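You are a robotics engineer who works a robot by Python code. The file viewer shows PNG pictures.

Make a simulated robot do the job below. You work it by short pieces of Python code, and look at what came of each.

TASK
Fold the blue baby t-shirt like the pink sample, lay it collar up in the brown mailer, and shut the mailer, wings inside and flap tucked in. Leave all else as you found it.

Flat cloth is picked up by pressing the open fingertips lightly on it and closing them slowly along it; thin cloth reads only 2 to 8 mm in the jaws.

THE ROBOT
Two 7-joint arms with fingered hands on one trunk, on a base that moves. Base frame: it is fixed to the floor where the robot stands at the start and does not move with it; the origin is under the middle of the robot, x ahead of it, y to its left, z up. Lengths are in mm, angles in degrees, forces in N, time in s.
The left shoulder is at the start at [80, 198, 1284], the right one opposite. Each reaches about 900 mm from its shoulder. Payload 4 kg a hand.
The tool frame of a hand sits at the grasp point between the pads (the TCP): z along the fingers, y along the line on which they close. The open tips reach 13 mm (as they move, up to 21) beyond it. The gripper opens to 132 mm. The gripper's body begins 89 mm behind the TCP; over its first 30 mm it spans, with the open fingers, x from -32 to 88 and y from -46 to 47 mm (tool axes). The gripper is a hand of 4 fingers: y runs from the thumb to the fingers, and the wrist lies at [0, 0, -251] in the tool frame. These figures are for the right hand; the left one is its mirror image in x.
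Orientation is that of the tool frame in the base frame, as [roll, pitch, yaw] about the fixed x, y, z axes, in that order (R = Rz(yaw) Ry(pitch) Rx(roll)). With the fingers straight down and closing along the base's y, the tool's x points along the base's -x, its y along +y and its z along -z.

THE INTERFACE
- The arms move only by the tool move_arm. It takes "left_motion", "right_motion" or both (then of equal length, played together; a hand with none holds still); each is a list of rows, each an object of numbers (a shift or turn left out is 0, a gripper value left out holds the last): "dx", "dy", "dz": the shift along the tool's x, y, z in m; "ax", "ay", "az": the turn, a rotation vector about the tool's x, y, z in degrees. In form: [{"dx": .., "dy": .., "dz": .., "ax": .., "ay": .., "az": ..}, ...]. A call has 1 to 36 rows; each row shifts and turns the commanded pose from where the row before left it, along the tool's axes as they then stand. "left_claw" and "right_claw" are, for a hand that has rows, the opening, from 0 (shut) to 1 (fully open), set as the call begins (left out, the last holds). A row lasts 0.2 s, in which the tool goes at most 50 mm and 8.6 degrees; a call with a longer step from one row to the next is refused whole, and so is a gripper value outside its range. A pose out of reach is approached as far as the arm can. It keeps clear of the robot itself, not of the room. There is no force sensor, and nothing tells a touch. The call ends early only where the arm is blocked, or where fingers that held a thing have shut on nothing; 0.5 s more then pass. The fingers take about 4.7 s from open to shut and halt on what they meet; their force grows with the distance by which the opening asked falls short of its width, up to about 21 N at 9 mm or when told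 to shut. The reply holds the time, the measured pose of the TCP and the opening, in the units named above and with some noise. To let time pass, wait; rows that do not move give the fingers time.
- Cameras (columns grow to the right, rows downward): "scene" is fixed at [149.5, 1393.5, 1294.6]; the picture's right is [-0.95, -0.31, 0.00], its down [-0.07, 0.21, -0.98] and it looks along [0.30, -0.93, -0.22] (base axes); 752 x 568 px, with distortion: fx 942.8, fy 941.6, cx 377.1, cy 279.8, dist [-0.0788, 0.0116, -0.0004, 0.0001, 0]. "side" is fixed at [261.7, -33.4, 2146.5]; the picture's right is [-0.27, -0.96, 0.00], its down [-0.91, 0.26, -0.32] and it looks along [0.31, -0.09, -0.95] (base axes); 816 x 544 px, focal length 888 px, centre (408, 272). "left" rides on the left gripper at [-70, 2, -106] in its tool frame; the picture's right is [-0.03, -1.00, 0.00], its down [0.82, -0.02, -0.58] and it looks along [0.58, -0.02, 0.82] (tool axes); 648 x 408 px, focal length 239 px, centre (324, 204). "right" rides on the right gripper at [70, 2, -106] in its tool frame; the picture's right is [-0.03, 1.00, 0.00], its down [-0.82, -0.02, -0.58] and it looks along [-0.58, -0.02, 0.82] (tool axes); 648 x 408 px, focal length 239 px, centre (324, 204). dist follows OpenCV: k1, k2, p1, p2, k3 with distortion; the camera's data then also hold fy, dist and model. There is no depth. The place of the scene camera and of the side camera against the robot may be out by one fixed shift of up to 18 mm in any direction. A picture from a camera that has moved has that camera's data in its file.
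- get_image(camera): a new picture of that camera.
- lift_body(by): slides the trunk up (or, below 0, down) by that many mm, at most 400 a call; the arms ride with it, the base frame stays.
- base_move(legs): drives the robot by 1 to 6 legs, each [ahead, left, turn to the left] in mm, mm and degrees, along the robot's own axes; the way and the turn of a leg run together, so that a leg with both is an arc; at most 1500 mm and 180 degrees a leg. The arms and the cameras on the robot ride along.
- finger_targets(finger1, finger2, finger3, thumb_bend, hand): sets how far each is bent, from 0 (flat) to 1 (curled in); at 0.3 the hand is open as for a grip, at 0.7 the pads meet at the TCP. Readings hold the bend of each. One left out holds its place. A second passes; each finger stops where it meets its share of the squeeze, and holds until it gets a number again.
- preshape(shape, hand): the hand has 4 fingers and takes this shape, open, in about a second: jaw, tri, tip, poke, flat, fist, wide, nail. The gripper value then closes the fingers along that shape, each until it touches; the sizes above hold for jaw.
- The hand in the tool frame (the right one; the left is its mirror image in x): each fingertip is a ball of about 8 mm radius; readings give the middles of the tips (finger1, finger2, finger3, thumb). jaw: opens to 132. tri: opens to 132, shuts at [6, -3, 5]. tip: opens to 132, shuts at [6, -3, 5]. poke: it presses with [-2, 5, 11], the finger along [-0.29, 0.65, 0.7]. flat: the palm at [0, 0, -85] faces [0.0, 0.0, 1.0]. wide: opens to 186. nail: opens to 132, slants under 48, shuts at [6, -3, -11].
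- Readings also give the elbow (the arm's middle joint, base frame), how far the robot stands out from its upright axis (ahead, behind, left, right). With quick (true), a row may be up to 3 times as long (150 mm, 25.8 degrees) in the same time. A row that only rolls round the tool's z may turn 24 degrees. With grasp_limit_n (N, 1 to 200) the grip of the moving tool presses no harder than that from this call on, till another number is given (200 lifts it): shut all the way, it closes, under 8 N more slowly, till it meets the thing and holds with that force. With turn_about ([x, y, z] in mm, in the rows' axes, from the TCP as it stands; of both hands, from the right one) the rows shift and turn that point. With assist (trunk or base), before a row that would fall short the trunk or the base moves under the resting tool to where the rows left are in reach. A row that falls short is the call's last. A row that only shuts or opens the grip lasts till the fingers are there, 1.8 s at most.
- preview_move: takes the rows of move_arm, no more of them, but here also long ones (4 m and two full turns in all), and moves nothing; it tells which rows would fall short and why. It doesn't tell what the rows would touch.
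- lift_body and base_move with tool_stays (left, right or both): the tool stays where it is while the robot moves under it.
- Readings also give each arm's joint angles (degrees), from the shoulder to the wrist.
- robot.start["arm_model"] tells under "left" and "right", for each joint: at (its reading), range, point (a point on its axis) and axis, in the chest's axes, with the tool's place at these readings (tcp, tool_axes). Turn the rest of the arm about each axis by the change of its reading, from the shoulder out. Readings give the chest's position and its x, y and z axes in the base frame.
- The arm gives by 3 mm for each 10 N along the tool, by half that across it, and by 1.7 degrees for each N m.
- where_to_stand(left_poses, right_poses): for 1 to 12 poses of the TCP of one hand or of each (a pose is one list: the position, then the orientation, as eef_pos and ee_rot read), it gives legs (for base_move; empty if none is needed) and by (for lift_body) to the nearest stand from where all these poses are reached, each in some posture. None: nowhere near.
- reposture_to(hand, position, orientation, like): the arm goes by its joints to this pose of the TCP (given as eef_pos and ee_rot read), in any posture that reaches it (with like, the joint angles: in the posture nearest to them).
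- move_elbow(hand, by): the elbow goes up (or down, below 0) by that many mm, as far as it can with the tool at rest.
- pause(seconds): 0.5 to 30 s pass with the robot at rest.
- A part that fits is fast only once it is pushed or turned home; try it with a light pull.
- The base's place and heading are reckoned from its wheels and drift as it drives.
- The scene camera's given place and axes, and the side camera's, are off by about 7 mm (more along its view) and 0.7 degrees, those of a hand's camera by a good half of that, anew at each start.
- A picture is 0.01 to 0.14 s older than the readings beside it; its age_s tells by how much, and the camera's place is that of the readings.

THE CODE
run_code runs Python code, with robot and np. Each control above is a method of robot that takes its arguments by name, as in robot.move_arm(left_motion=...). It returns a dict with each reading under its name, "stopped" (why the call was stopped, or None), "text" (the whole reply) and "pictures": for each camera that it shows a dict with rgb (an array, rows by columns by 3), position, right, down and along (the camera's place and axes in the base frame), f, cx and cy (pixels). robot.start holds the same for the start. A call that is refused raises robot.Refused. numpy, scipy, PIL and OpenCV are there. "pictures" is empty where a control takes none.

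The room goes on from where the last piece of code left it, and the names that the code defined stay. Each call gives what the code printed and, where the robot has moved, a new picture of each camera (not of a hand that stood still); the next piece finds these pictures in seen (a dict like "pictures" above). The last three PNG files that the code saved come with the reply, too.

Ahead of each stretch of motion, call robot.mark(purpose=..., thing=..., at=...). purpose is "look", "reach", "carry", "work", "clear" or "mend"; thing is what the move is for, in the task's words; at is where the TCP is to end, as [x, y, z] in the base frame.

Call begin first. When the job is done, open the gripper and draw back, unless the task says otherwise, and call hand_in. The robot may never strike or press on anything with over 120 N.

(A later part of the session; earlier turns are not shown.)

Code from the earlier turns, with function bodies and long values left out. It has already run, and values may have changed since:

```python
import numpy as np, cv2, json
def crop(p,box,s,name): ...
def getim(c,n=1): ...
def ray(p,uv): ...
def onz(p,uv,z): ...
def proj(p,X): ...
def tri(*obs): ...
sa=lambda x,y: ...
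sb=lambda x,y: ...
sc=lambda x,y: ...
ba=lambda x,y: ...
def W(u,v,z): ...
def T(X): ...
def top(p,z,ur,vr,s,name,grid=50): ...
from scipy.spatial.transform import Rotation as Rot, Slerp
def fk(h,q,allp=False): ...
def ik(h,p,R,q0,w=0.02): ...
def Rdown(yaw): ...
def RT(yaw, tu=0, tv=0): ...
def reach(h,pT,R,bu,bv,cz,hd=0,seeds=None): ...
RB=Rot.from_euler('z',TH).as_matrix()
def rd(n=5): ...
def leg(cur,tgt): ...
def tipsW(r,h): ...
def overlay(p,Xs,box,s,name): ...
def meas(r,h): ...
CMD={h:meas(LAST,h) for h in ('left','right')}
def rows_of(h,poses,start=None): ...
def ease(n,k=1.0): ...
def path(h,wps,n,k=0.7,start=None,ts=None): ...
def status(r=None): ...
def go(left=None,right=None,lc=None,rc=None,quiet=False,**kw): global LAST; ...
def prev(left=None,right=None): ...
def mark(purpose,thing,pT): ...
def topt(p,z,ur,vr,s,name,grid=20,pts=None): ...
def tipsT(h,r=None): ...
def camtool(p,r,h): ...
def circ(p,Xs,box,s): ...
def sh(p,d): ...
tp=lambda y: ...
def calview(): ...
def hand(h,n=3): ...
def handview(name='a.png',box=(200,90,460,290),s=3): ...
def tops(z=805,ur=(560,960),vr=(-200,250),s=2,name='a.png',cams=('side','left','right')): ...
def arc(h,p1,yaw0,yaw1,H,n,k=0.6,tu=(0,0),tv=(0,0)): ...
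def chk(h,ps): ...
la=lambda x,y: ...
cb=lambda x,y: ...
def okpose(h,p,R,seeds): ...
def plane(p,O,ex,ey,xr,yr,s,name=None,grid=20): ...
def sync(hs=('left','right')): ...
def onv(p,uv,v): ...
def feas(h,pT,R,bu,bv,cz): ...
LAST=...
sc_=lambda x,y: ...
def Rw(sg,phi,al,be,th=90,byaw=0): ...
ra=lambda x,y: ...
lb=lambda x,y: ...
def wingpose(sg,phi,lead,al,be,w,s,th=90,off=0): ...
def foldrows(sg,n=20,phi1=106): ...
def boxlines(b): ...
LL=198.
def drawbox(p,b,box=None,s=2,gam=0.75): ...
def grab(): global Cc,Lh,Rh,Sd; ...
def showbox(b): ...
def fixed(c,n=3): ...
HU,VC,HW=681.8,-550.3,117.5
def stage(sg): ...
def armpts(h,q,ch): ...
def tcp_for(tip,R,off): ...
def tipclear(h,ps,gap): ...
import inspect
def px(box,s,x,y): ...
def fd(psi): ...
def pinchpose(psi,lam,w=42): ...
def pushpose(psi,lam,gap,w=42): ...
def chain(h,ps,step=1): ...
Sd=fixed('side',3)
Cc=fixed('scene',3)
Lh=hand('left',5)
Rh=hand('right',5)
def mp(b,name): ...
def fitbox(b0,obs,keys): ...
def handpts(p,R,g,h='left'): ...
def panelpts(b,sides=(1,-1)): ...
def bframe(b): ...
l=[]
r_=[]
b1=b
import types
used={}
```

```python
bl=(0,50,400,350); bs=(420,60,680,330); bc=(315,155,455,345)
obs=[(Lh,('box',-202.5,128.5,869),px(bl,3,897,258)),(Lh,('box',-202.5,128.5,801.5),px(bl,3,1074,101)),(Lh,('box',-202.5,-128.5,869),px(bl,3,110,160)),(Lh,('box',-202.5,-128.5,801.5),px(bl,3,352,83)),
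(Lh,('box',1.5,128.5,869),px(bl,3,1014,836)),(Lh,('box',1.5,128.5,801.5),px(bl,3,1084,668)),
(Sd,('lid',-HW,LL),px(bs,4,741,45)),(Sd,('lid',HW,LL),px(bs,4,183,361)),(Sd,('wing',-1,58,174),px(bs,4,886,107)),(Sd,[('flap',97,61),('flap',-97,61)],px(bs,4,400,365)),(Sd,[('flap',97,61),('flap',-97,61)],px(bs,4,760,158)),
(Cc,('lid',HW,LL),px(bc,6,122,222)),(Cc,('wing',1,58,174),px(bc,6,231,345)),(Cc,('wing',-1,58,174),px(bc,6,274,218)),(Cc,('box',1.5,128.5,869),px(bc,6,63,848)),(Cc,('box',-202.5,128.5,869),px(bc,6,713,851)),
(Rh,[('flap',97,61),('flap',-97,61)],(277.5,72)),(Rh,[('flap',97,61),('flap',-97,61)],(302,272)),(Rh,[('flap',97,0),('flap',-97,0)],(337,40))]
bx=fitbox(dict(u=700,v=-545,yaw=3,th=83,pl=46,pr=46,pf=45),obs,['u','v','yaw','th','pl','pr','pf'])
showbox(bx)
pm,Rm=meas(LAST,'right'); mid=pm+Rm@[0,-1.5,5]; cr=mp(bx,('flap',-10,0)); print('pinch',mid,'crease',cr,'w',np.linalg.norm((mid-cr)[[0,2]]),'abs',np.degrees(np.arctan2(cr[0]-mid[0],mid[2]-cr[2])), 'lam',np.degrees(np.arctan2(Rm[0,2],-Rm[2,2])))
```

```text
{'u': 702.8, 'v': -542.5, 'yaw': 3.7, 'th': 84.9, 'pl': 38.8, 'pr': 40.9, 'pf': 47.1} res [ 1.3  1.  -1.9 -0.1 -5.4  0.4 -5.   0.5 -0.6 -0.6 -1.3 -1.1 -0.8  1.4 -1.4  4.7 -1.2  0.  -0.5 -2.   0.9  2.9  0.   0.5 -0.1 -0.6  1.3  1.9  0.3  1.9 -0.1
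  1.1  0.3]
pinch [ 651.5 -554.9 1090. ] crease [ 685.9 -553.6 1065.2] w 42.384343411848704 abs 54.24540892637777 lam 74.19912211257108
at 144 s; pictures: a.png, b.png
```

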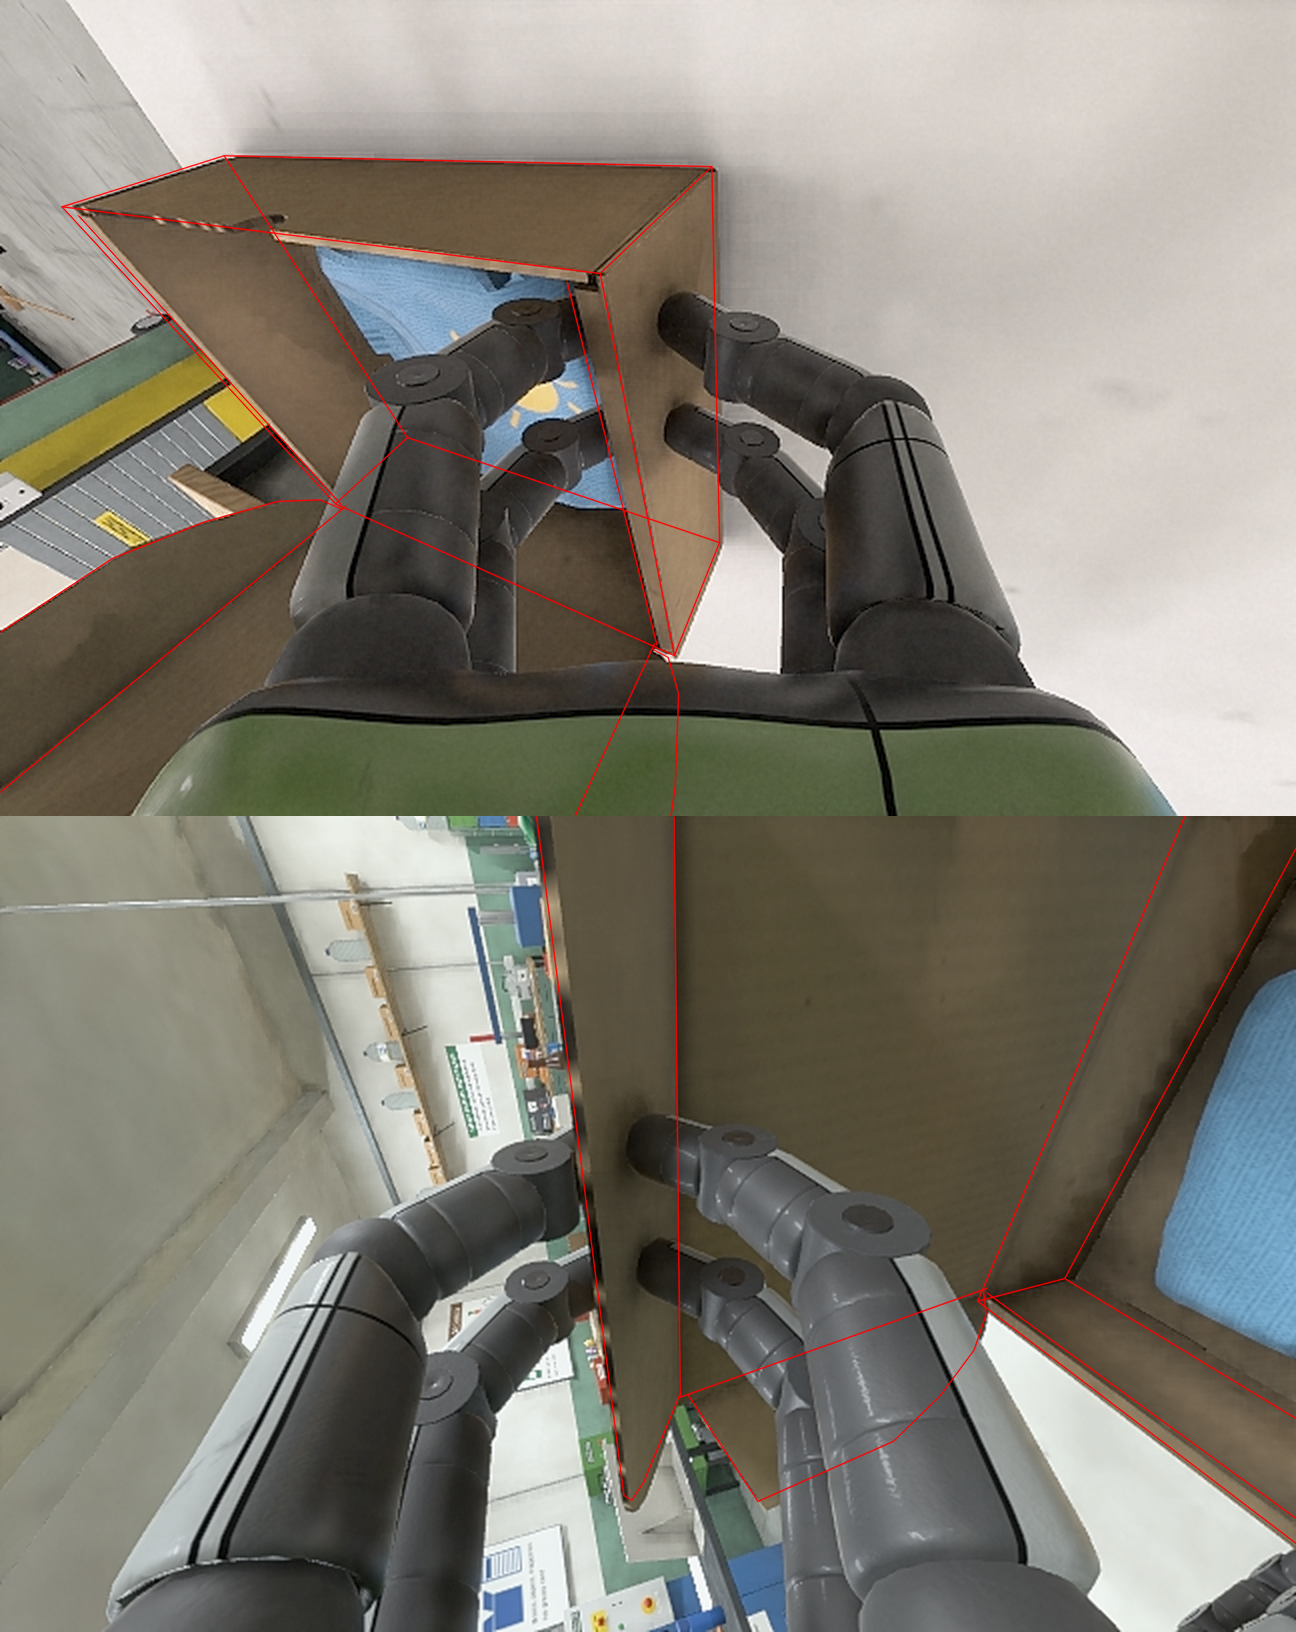

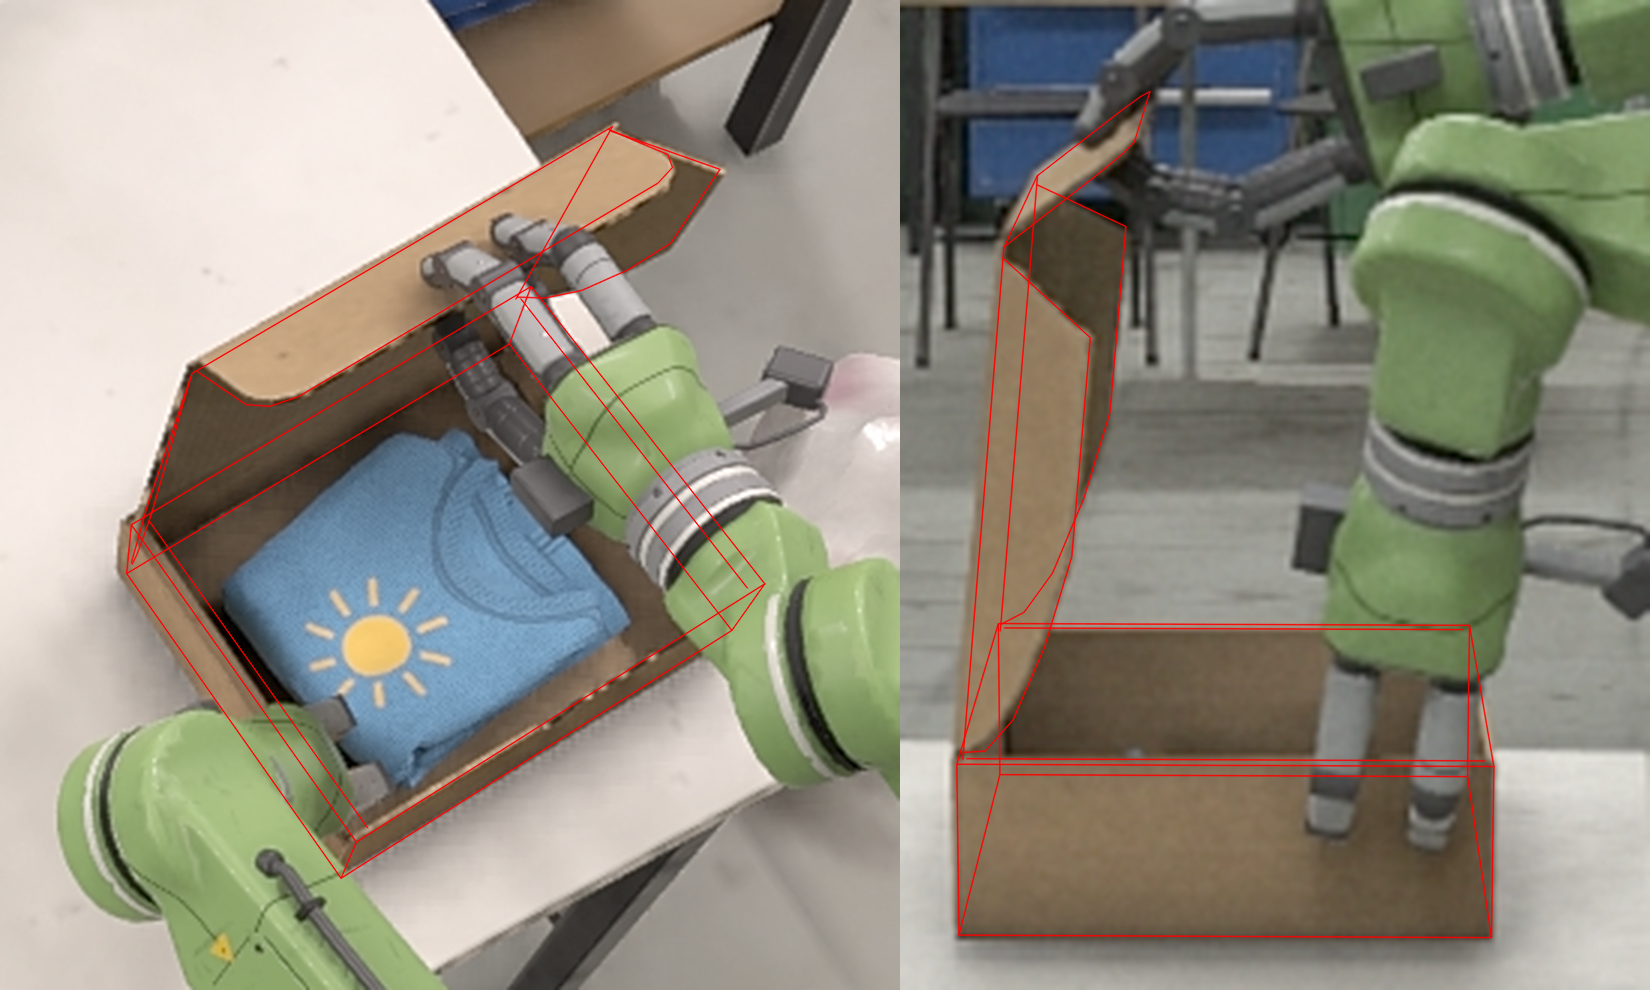

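```python
ct=Rm.T@(cr-pm); pc,Rc=CMD['right']; e0=pc-pm
r_=[]
for i,t in enumerate(ease(5,0.4)):
    R=RT(90+1.5*t,-(74+23*t)); c_=cr+t*(np.array([700.,-555,1065.2])-cr); k=max(0,1-(i+1)/2.5)
    r_.append((c_-R@ct+k*e0+(1-k)*np.array([0,0,-1.0]),R)); print(r_[-1][0])
chk('right',r_); t=prev(None,r_); ch=T(LAST['chest position']); chain('right',r_,4)
if 'every row is in reach' in t:
    mark('work','mailer flap',r_[-1][0])
    r=go(None,r_)
    grab(); showbox(dict(bx,u=698,v=-545,yaw=2,th=90.5,pf=77))
```

```text
[ 648.1 -556.5 1083.4]
[ 648.7 -555.5 1081.7]
[ 650.2 -555.1 1078.6]
[ 652.2 -555.4 1074.6]
[ 653.9 -555.5 1071.6]
right 5 max step 4.4 max turn 5.5
preview: every row is in reach
right fingertips at the last pose, as now bent (base frame): [[773.0, -406.0, 1068.0], [764.0, -371.0, 1066.0], [762.0, -371.0, 1080.0], [772.0, -406.0, 1082.0]]
0 [-40.8 -27.7  43.7  85.9 104.9  55.   45.8] 0.0 elbow [ 170.8 -756.2 1109.3] wrist [ 402.9 -556.5 1136.8]
4 [-40.7 -17.1  24.1  81.1  64.7  48.4  86.6] 0.0 elbow [ 174.1 -753.5 1086.6] wrist [ 404.8 -555.5 1041. ]
NOTE ["right joints allow a turn about the tool's z of: [90.0, -280.0]"]
left at [ 532.4 -421.2  857.2] err [ 3.2 -0.5  0.7] rot err [ 0.1 -0.2  0.5] gap 8.9 bend [0.67, 0.68, 0.68, 0.68] q [8.2, -34.8, 69.7, 48.2, 55.1, -94.2, -77.0]
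   tips [[-18.3, 13.6, 4.5], [17.9, 11.2, 4.8], [18.0, -11.8, 4.4], [-18.2, -9.2, 4.2]]
right at [ 652.5 -552.8 1074.3] err [-1.4  2.7  2.7] rot err [-0.   0.1  0.3] gap 0.0 bend [0.71, 0.71, 0.7, 0.7] q [-41.0, -17.6, 24.3, 82.1, 65.4, 48.4, 85.6]
   tips [[17.9, 6.7, 5.3], [-16.9, 6.0, 3.5], [-18.0, -8.2, 3.7], [17.4, -7.9, 5.3]]
stopped: None clock 145.6 chest [  90.2 -560.2 1409.3]
at 146 s; pictures: scene, right, side, a.png, b.png
```

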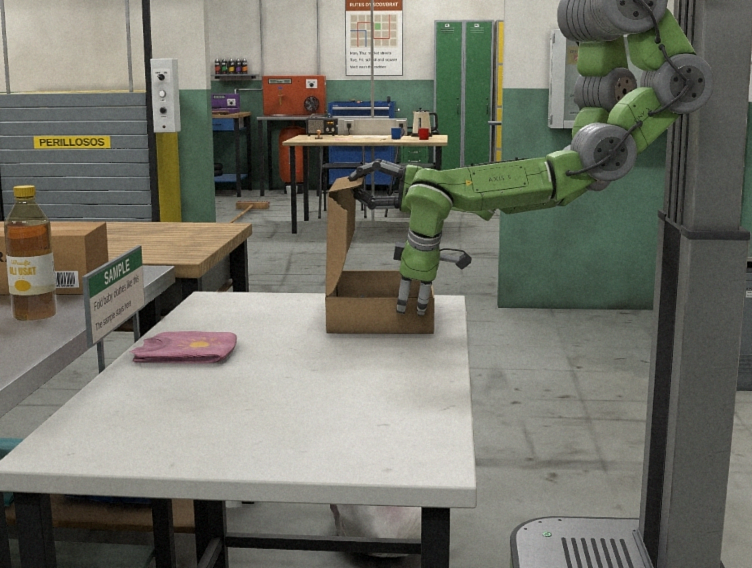

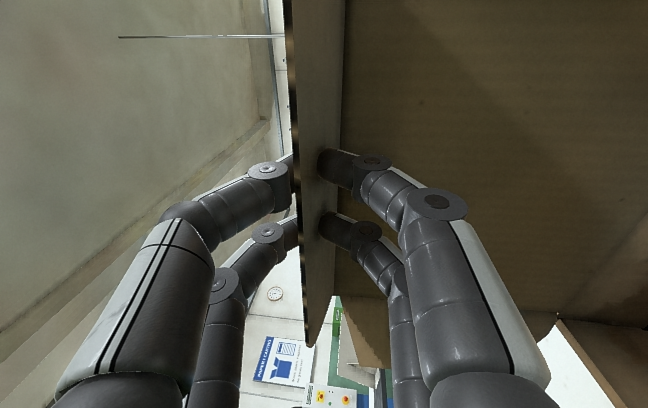

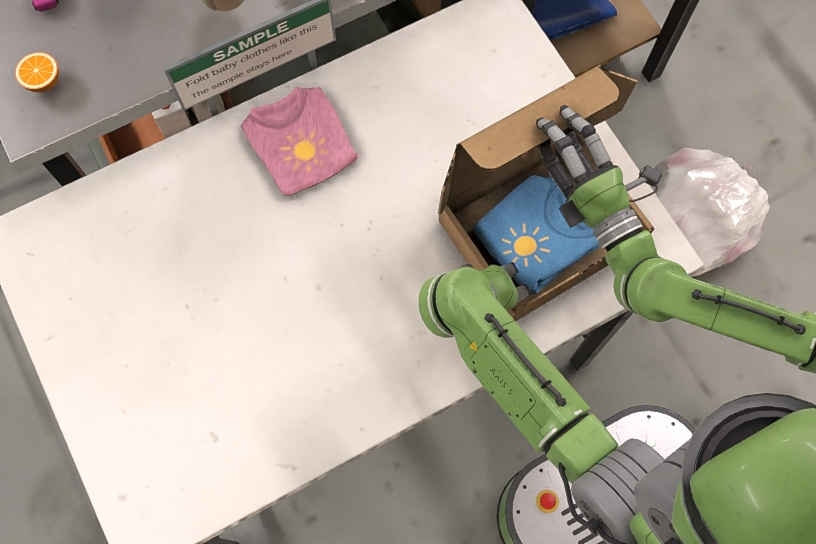

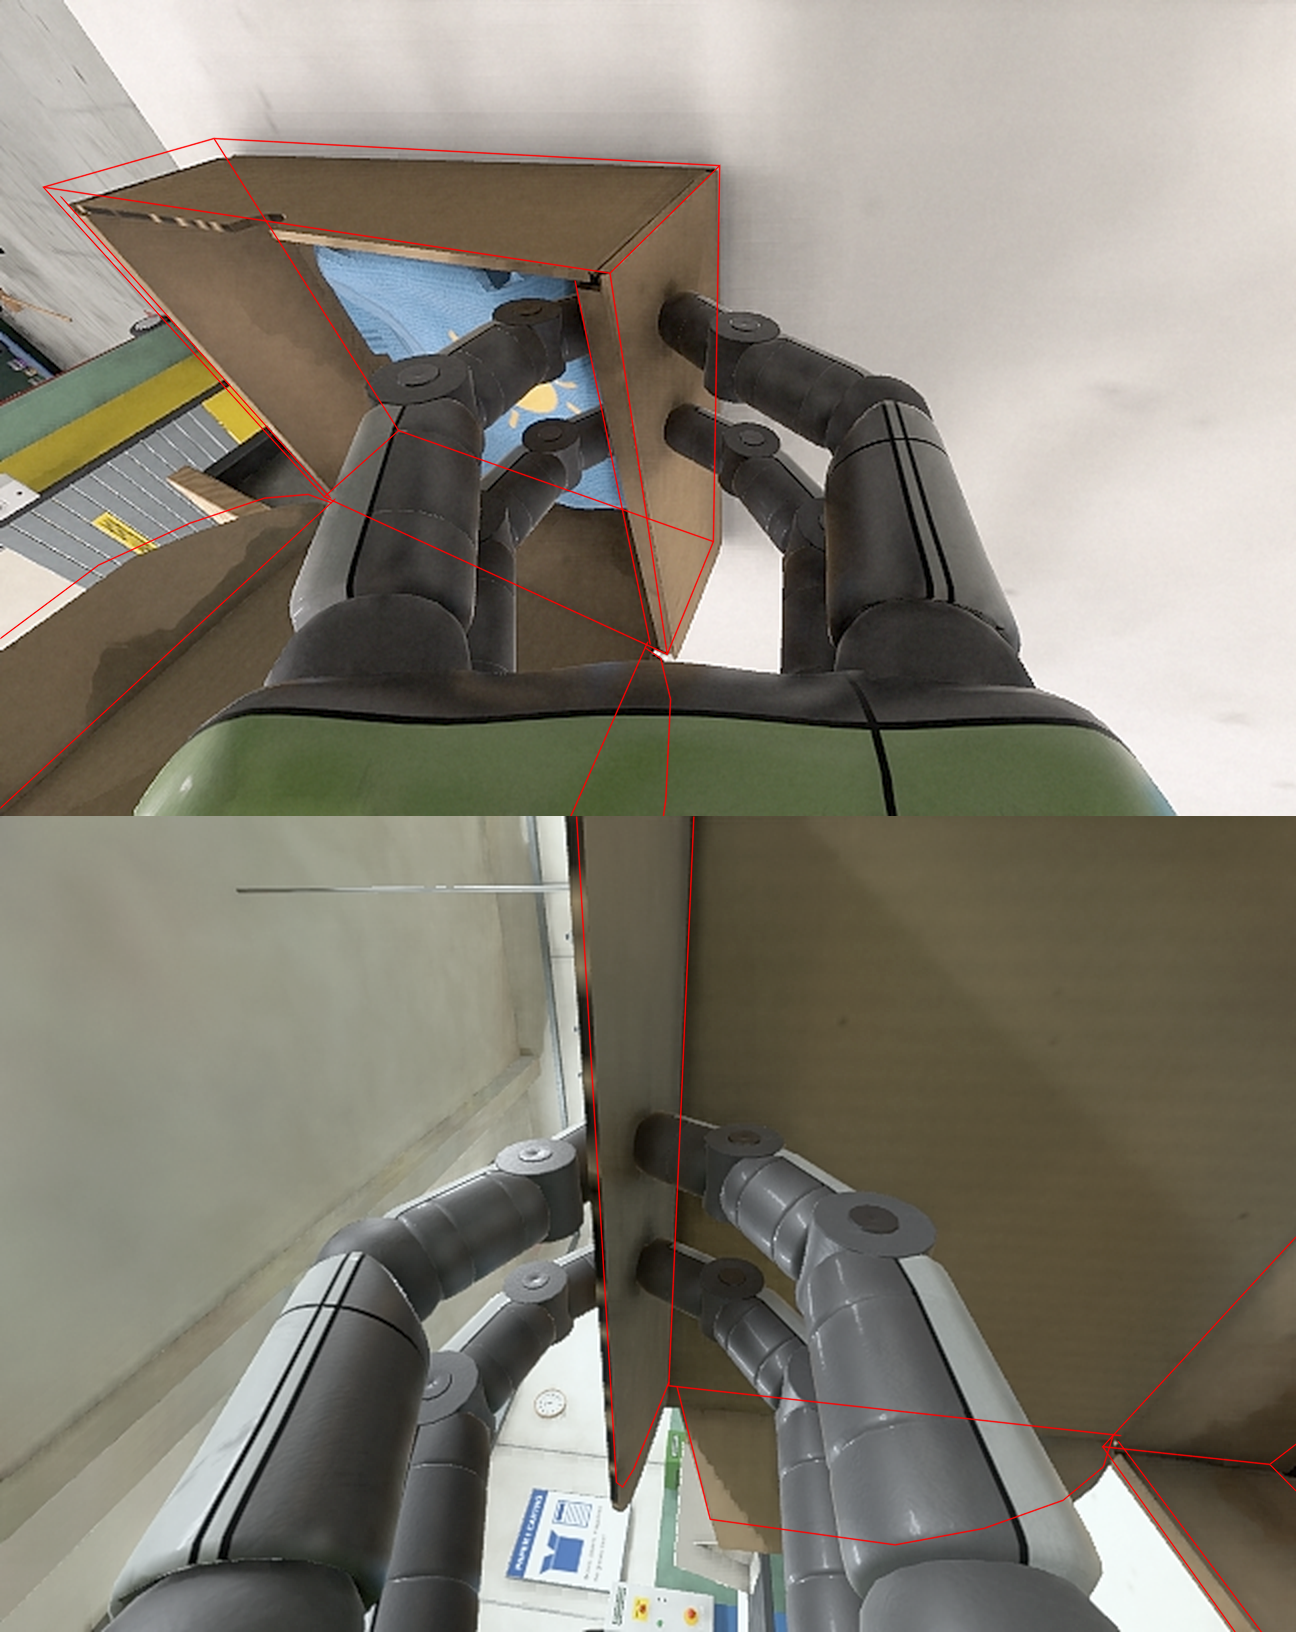

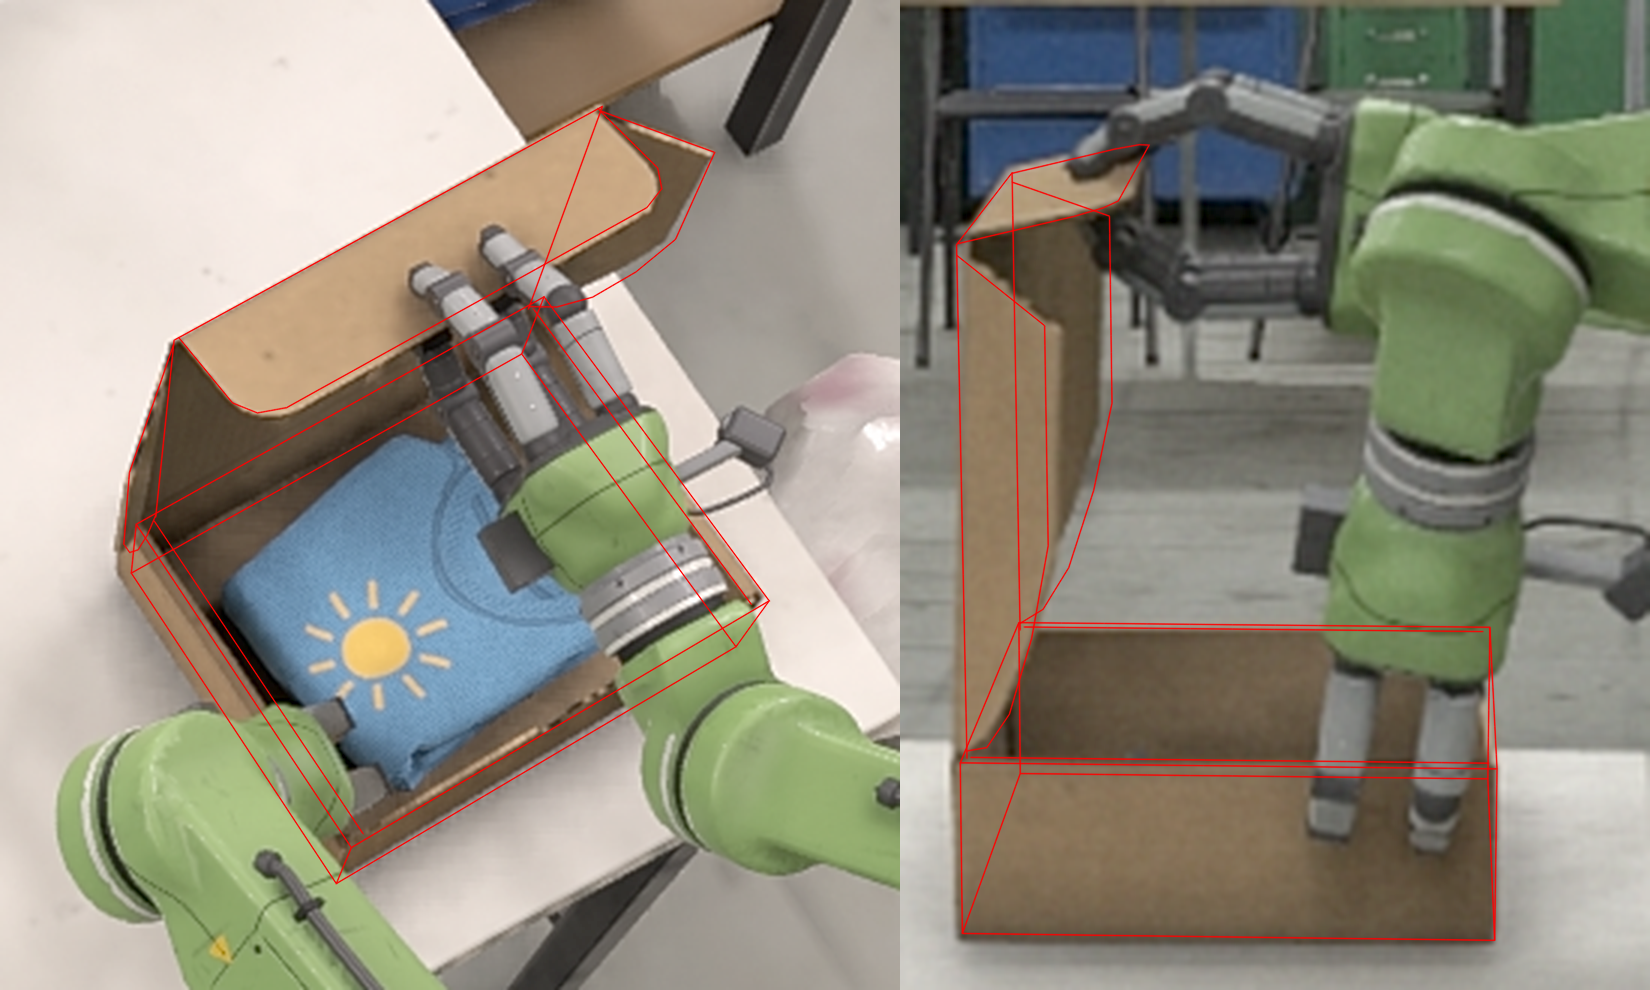

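```python
CU,CZ=699.5,1066.0
def pushpose(a,lam,gap,w,hh=8.5,yaw=3.0):
    d,n=fd(a); Zr=Rot.from_euler('z',yaw,degrees=True).as_matrix(); R=Zr@RT(90,-lam)
    return tcp_for(np.array([CU,-551.0,CZ])+Zr@(w*d+hh*n),R,[0,-(gap/2+8),5]),R
r_=[]
for i,t in enumerate(ease(10,0.45)):
    r_.append(pushpose(78+70*t,97-12*t,min(28*0.2*(i+1),36),46-7*t,7+1.5*min(1,3*t),yaw=1.5+1.5*min(1,3*t))); print(r_[-1][0])
chk('right',r_); t=prev(None,r_); chain('right',r_,4)
if 'every row is in reach' in t:
    mark('work','mailer flap',r_[-1][0])
    r=go(None,r_,rc=36/132,grasp_limit_n=200)
    grab(); bx=dict(bx,u=702,v=-542.5,yaw=3.2,th=89.5,pf=148); showbox(bx); print(tipsT('right'))
```

```text
[ 651.5 -552.5 1067.7]
[ 651.  -552.9 1060.5]
[ 650.9 -553.3 1052.5]
[ 651.3 -553.5 1044. ]
[ 652.5 -553.5 1035.1]
[ 654.4 -553.4 1026.7]
[ 656.9 -553.2 1020.7]
[ 659.6 -553.1 1016.8]
[ 662.2 -553.  1013.9]
[ 664.4 -552.8 1012. ]
right 10 max step 8.9 max turn 2.6
preview: every row is in reach
right fingertips at the last pose, as now bent (base frame): [[783.0, -401.0, 1006.0], [772.0, -367.0, 1006.0], [773.0, -366.0, 1021.0], [784.0, -400.0, 1020.0]]
0 [-40.3 -17.8  23.8  82.2  66.1  45.7  88.6] 0.0 elbow [ 170.1 -756.9 1086.3] wrist [ 402.1 -560.4 1040.7]
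4 [-39.4 -18.5  24.3  80.4  72.2  42.7  86.6] 0.0 elbow [ 168.3 -758.4 1086.7] wrist [ 401.9 -566.6 1030.8]
8 [-38.3 -18.2  26.6  77.5  81.1  40.9  80.3] 0.0 elbow [ 175.  -753.1 1089.1] wrist [ 412.3 -566.1 1032.2]
9 [-38.  -18.1  27.3  77.1  82.9  40.6  78.9] 0.0 elbow [ 176.5 -752.  1089.8] wrist [ 414.7 -565.9 1033.8]
NOTE ["right joints allow a turn about the tool's z of: [100.0, -290.0]"]
left at [ 531.2 -419.9  856.8] err [2.  0.8 0.3] rot err [ 0.3 -0.2  0.6] gap 10.2 bend [0.68, 0.69, 0.68, 0.67] q [8.4, -35.0, 69.7, 48.4, 54.9, -94.3, -77.1]
   tips [[-17.9, 11.9, 4.6], [17.3, 9.7, 5.5], [18.0, -11.8, 4.4], [-18.3, -10.3, 3.4]]
right at [ 663.1 -552.5 1013.5] err [-1.3  0.4  1.5] rot err [ 0.2 -0.2 -0.1] gap 36.6 bend [0.65, 0.65, 0.58, 0.57] q [-38.3, -18.6, 27.3, 77.8, 82.7, 41.2, 78.9]
   tips [[17.4, 16.9, 3.9], [-17.9, 18.3, 4.1], [-17.9, -27.4, 5.8], [18.6, -28.0, 5.4]]
stopped: None clock 148.1 chest [  90.  -560.7 1409.2]
[[ 666.4 -569.7  996.3]
 [ 664.7 -534.4  995. ]
 [ 670.3 -534.3 1040.4]
 [ 671.8 -570.7 1040.9]]
at 148 s; pictures: scene, right, side, a.png, b.png
```

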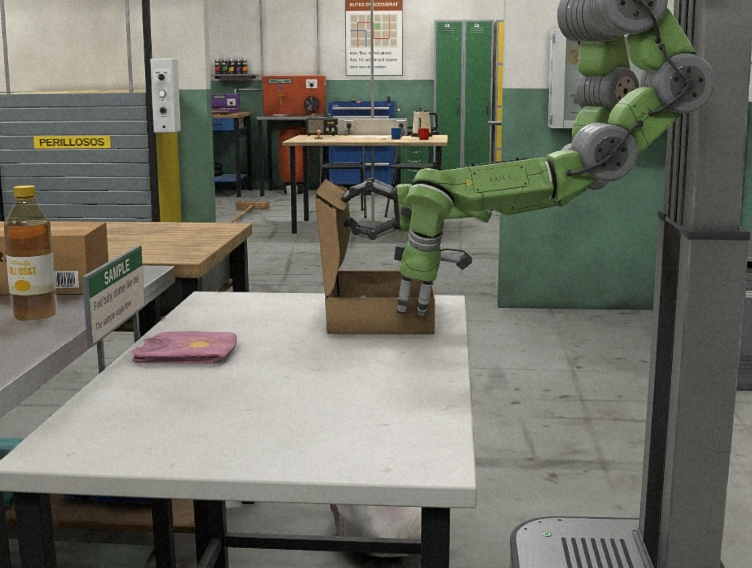

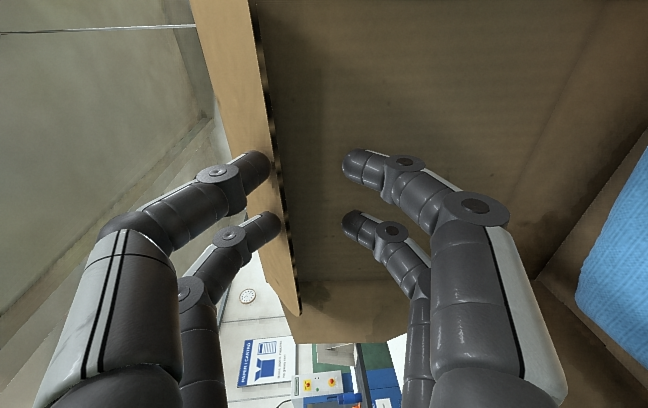

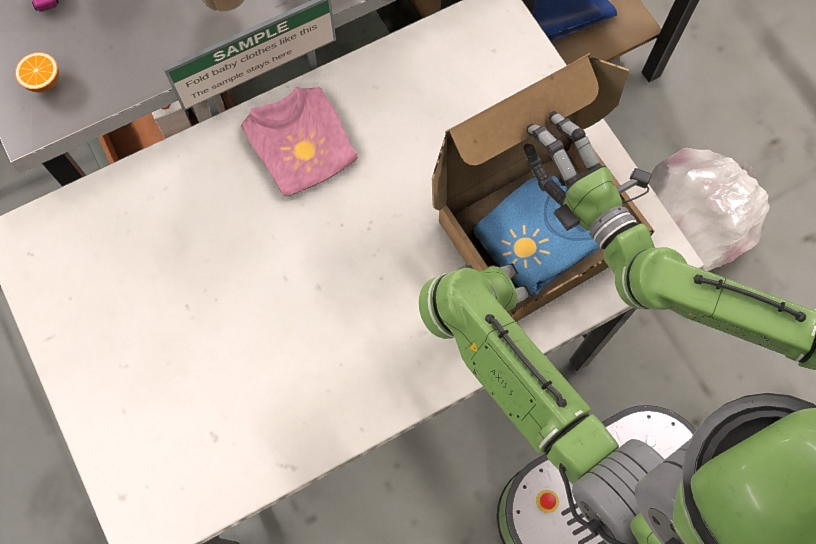

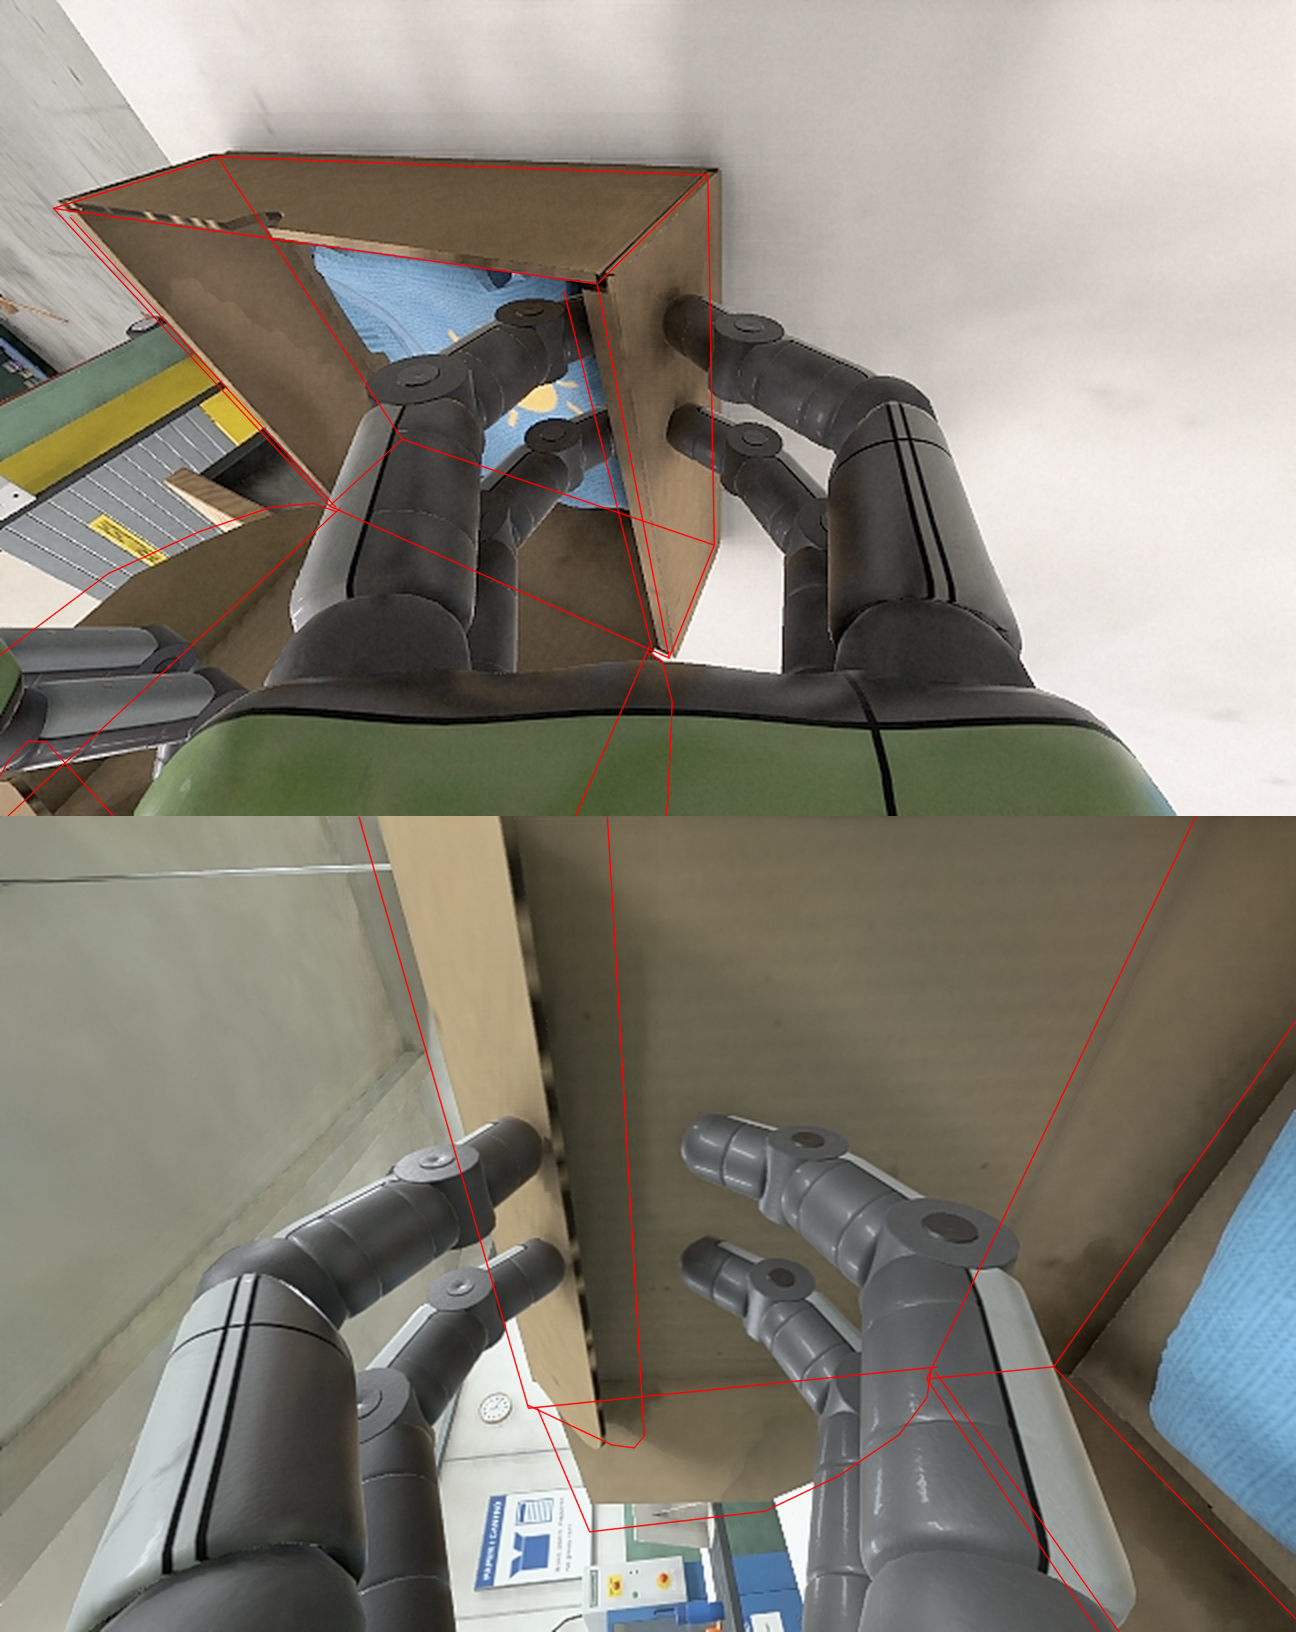

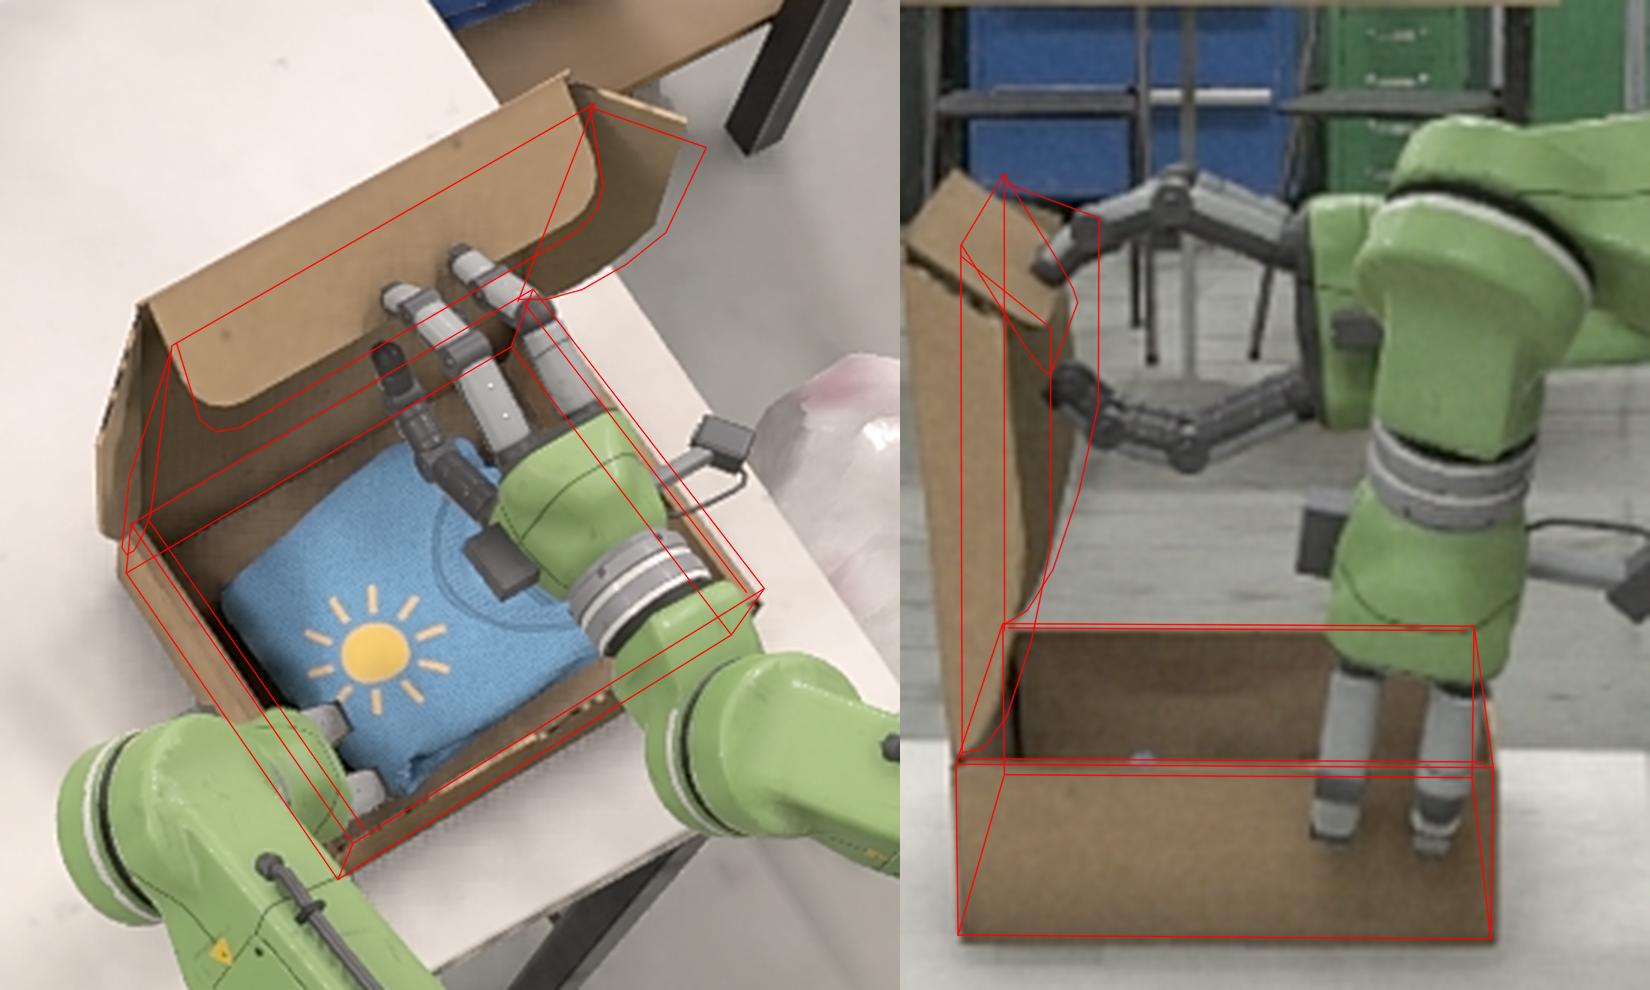

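```python
p,R=CMD['right']
tip0=p+R@[0,-26,5]; print(tip0)
wps=[]
for (du,dz,lam) in[(-9,12,82),(-22,27,78),(-42,36,74)]:
    Rn=Rot.from_euler('z',3,degrees=True).as_matrix()@RT(90,-lam); wps.append((tcp_for(tip0+[du,-1,dz],Rn,[0,-26,5]),Rn))
r_=path('right',wps,7,k=0.5); chk('right',r_)
mark('clear','mailer flap',r_[-1][0])
r=go(None,r_)
grab(); bx=dict(bx,u=699,v=-542.5,yaw=2.4,th=94,pf=90); showbox(bx); print(tipsT('right'))
```

```text
[ 671.7 -552.5 1037.4]
right 7 max step 10.8 max turn 2.0
NOTE ["right joints allow a turn about the tool's z of: [130.0, -240.0]"]
left at [ 530.1 -419.6  856.5] err [0.9 1.1 0. ] rot err [ 0.3 -0.1  0.3] gap 9.9 bend [0.68, 0.69, 0.68, 0.67] q [8.4, -35.0, 69.7, 48.3, 54.9, -94.5, -77.1]
   tips [[-18.2, 12.5, 4.7], [17.3, 9.7, 5.5], [18.0, -11.8, 4.4], [-18.3, -10.3, 3.4]]
right at [ 617.5 -553.2 1050.1] err [-0.2  0.9  0.3] rot err [-0.   0.2 -0.1] gap 30.0 bend [0.65, 0.66, 0.6, 0.59] q [-42.9, -33.7, 45.0, 87.0, 107.1, 54.5, 46.9]
   tips [[18.5, 15.3, 4.9], [-18.2, 16.1, 4.6], [-17.5, -25.2, 5.4], [18.3, -24.3, 5.4]]
stopped: None clock 150.9 chest [  89.7 -560.6 1409.3]
[[ 618.9 -571.6 1034. ]
 [ 616.5 -535.  1033.4]
 [ 628.8 -535.1 1072.8]
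 [ 630.4 -570.9 1071.9]]
at 151 s; pictures: scene, right, side, a.png, b.png
```

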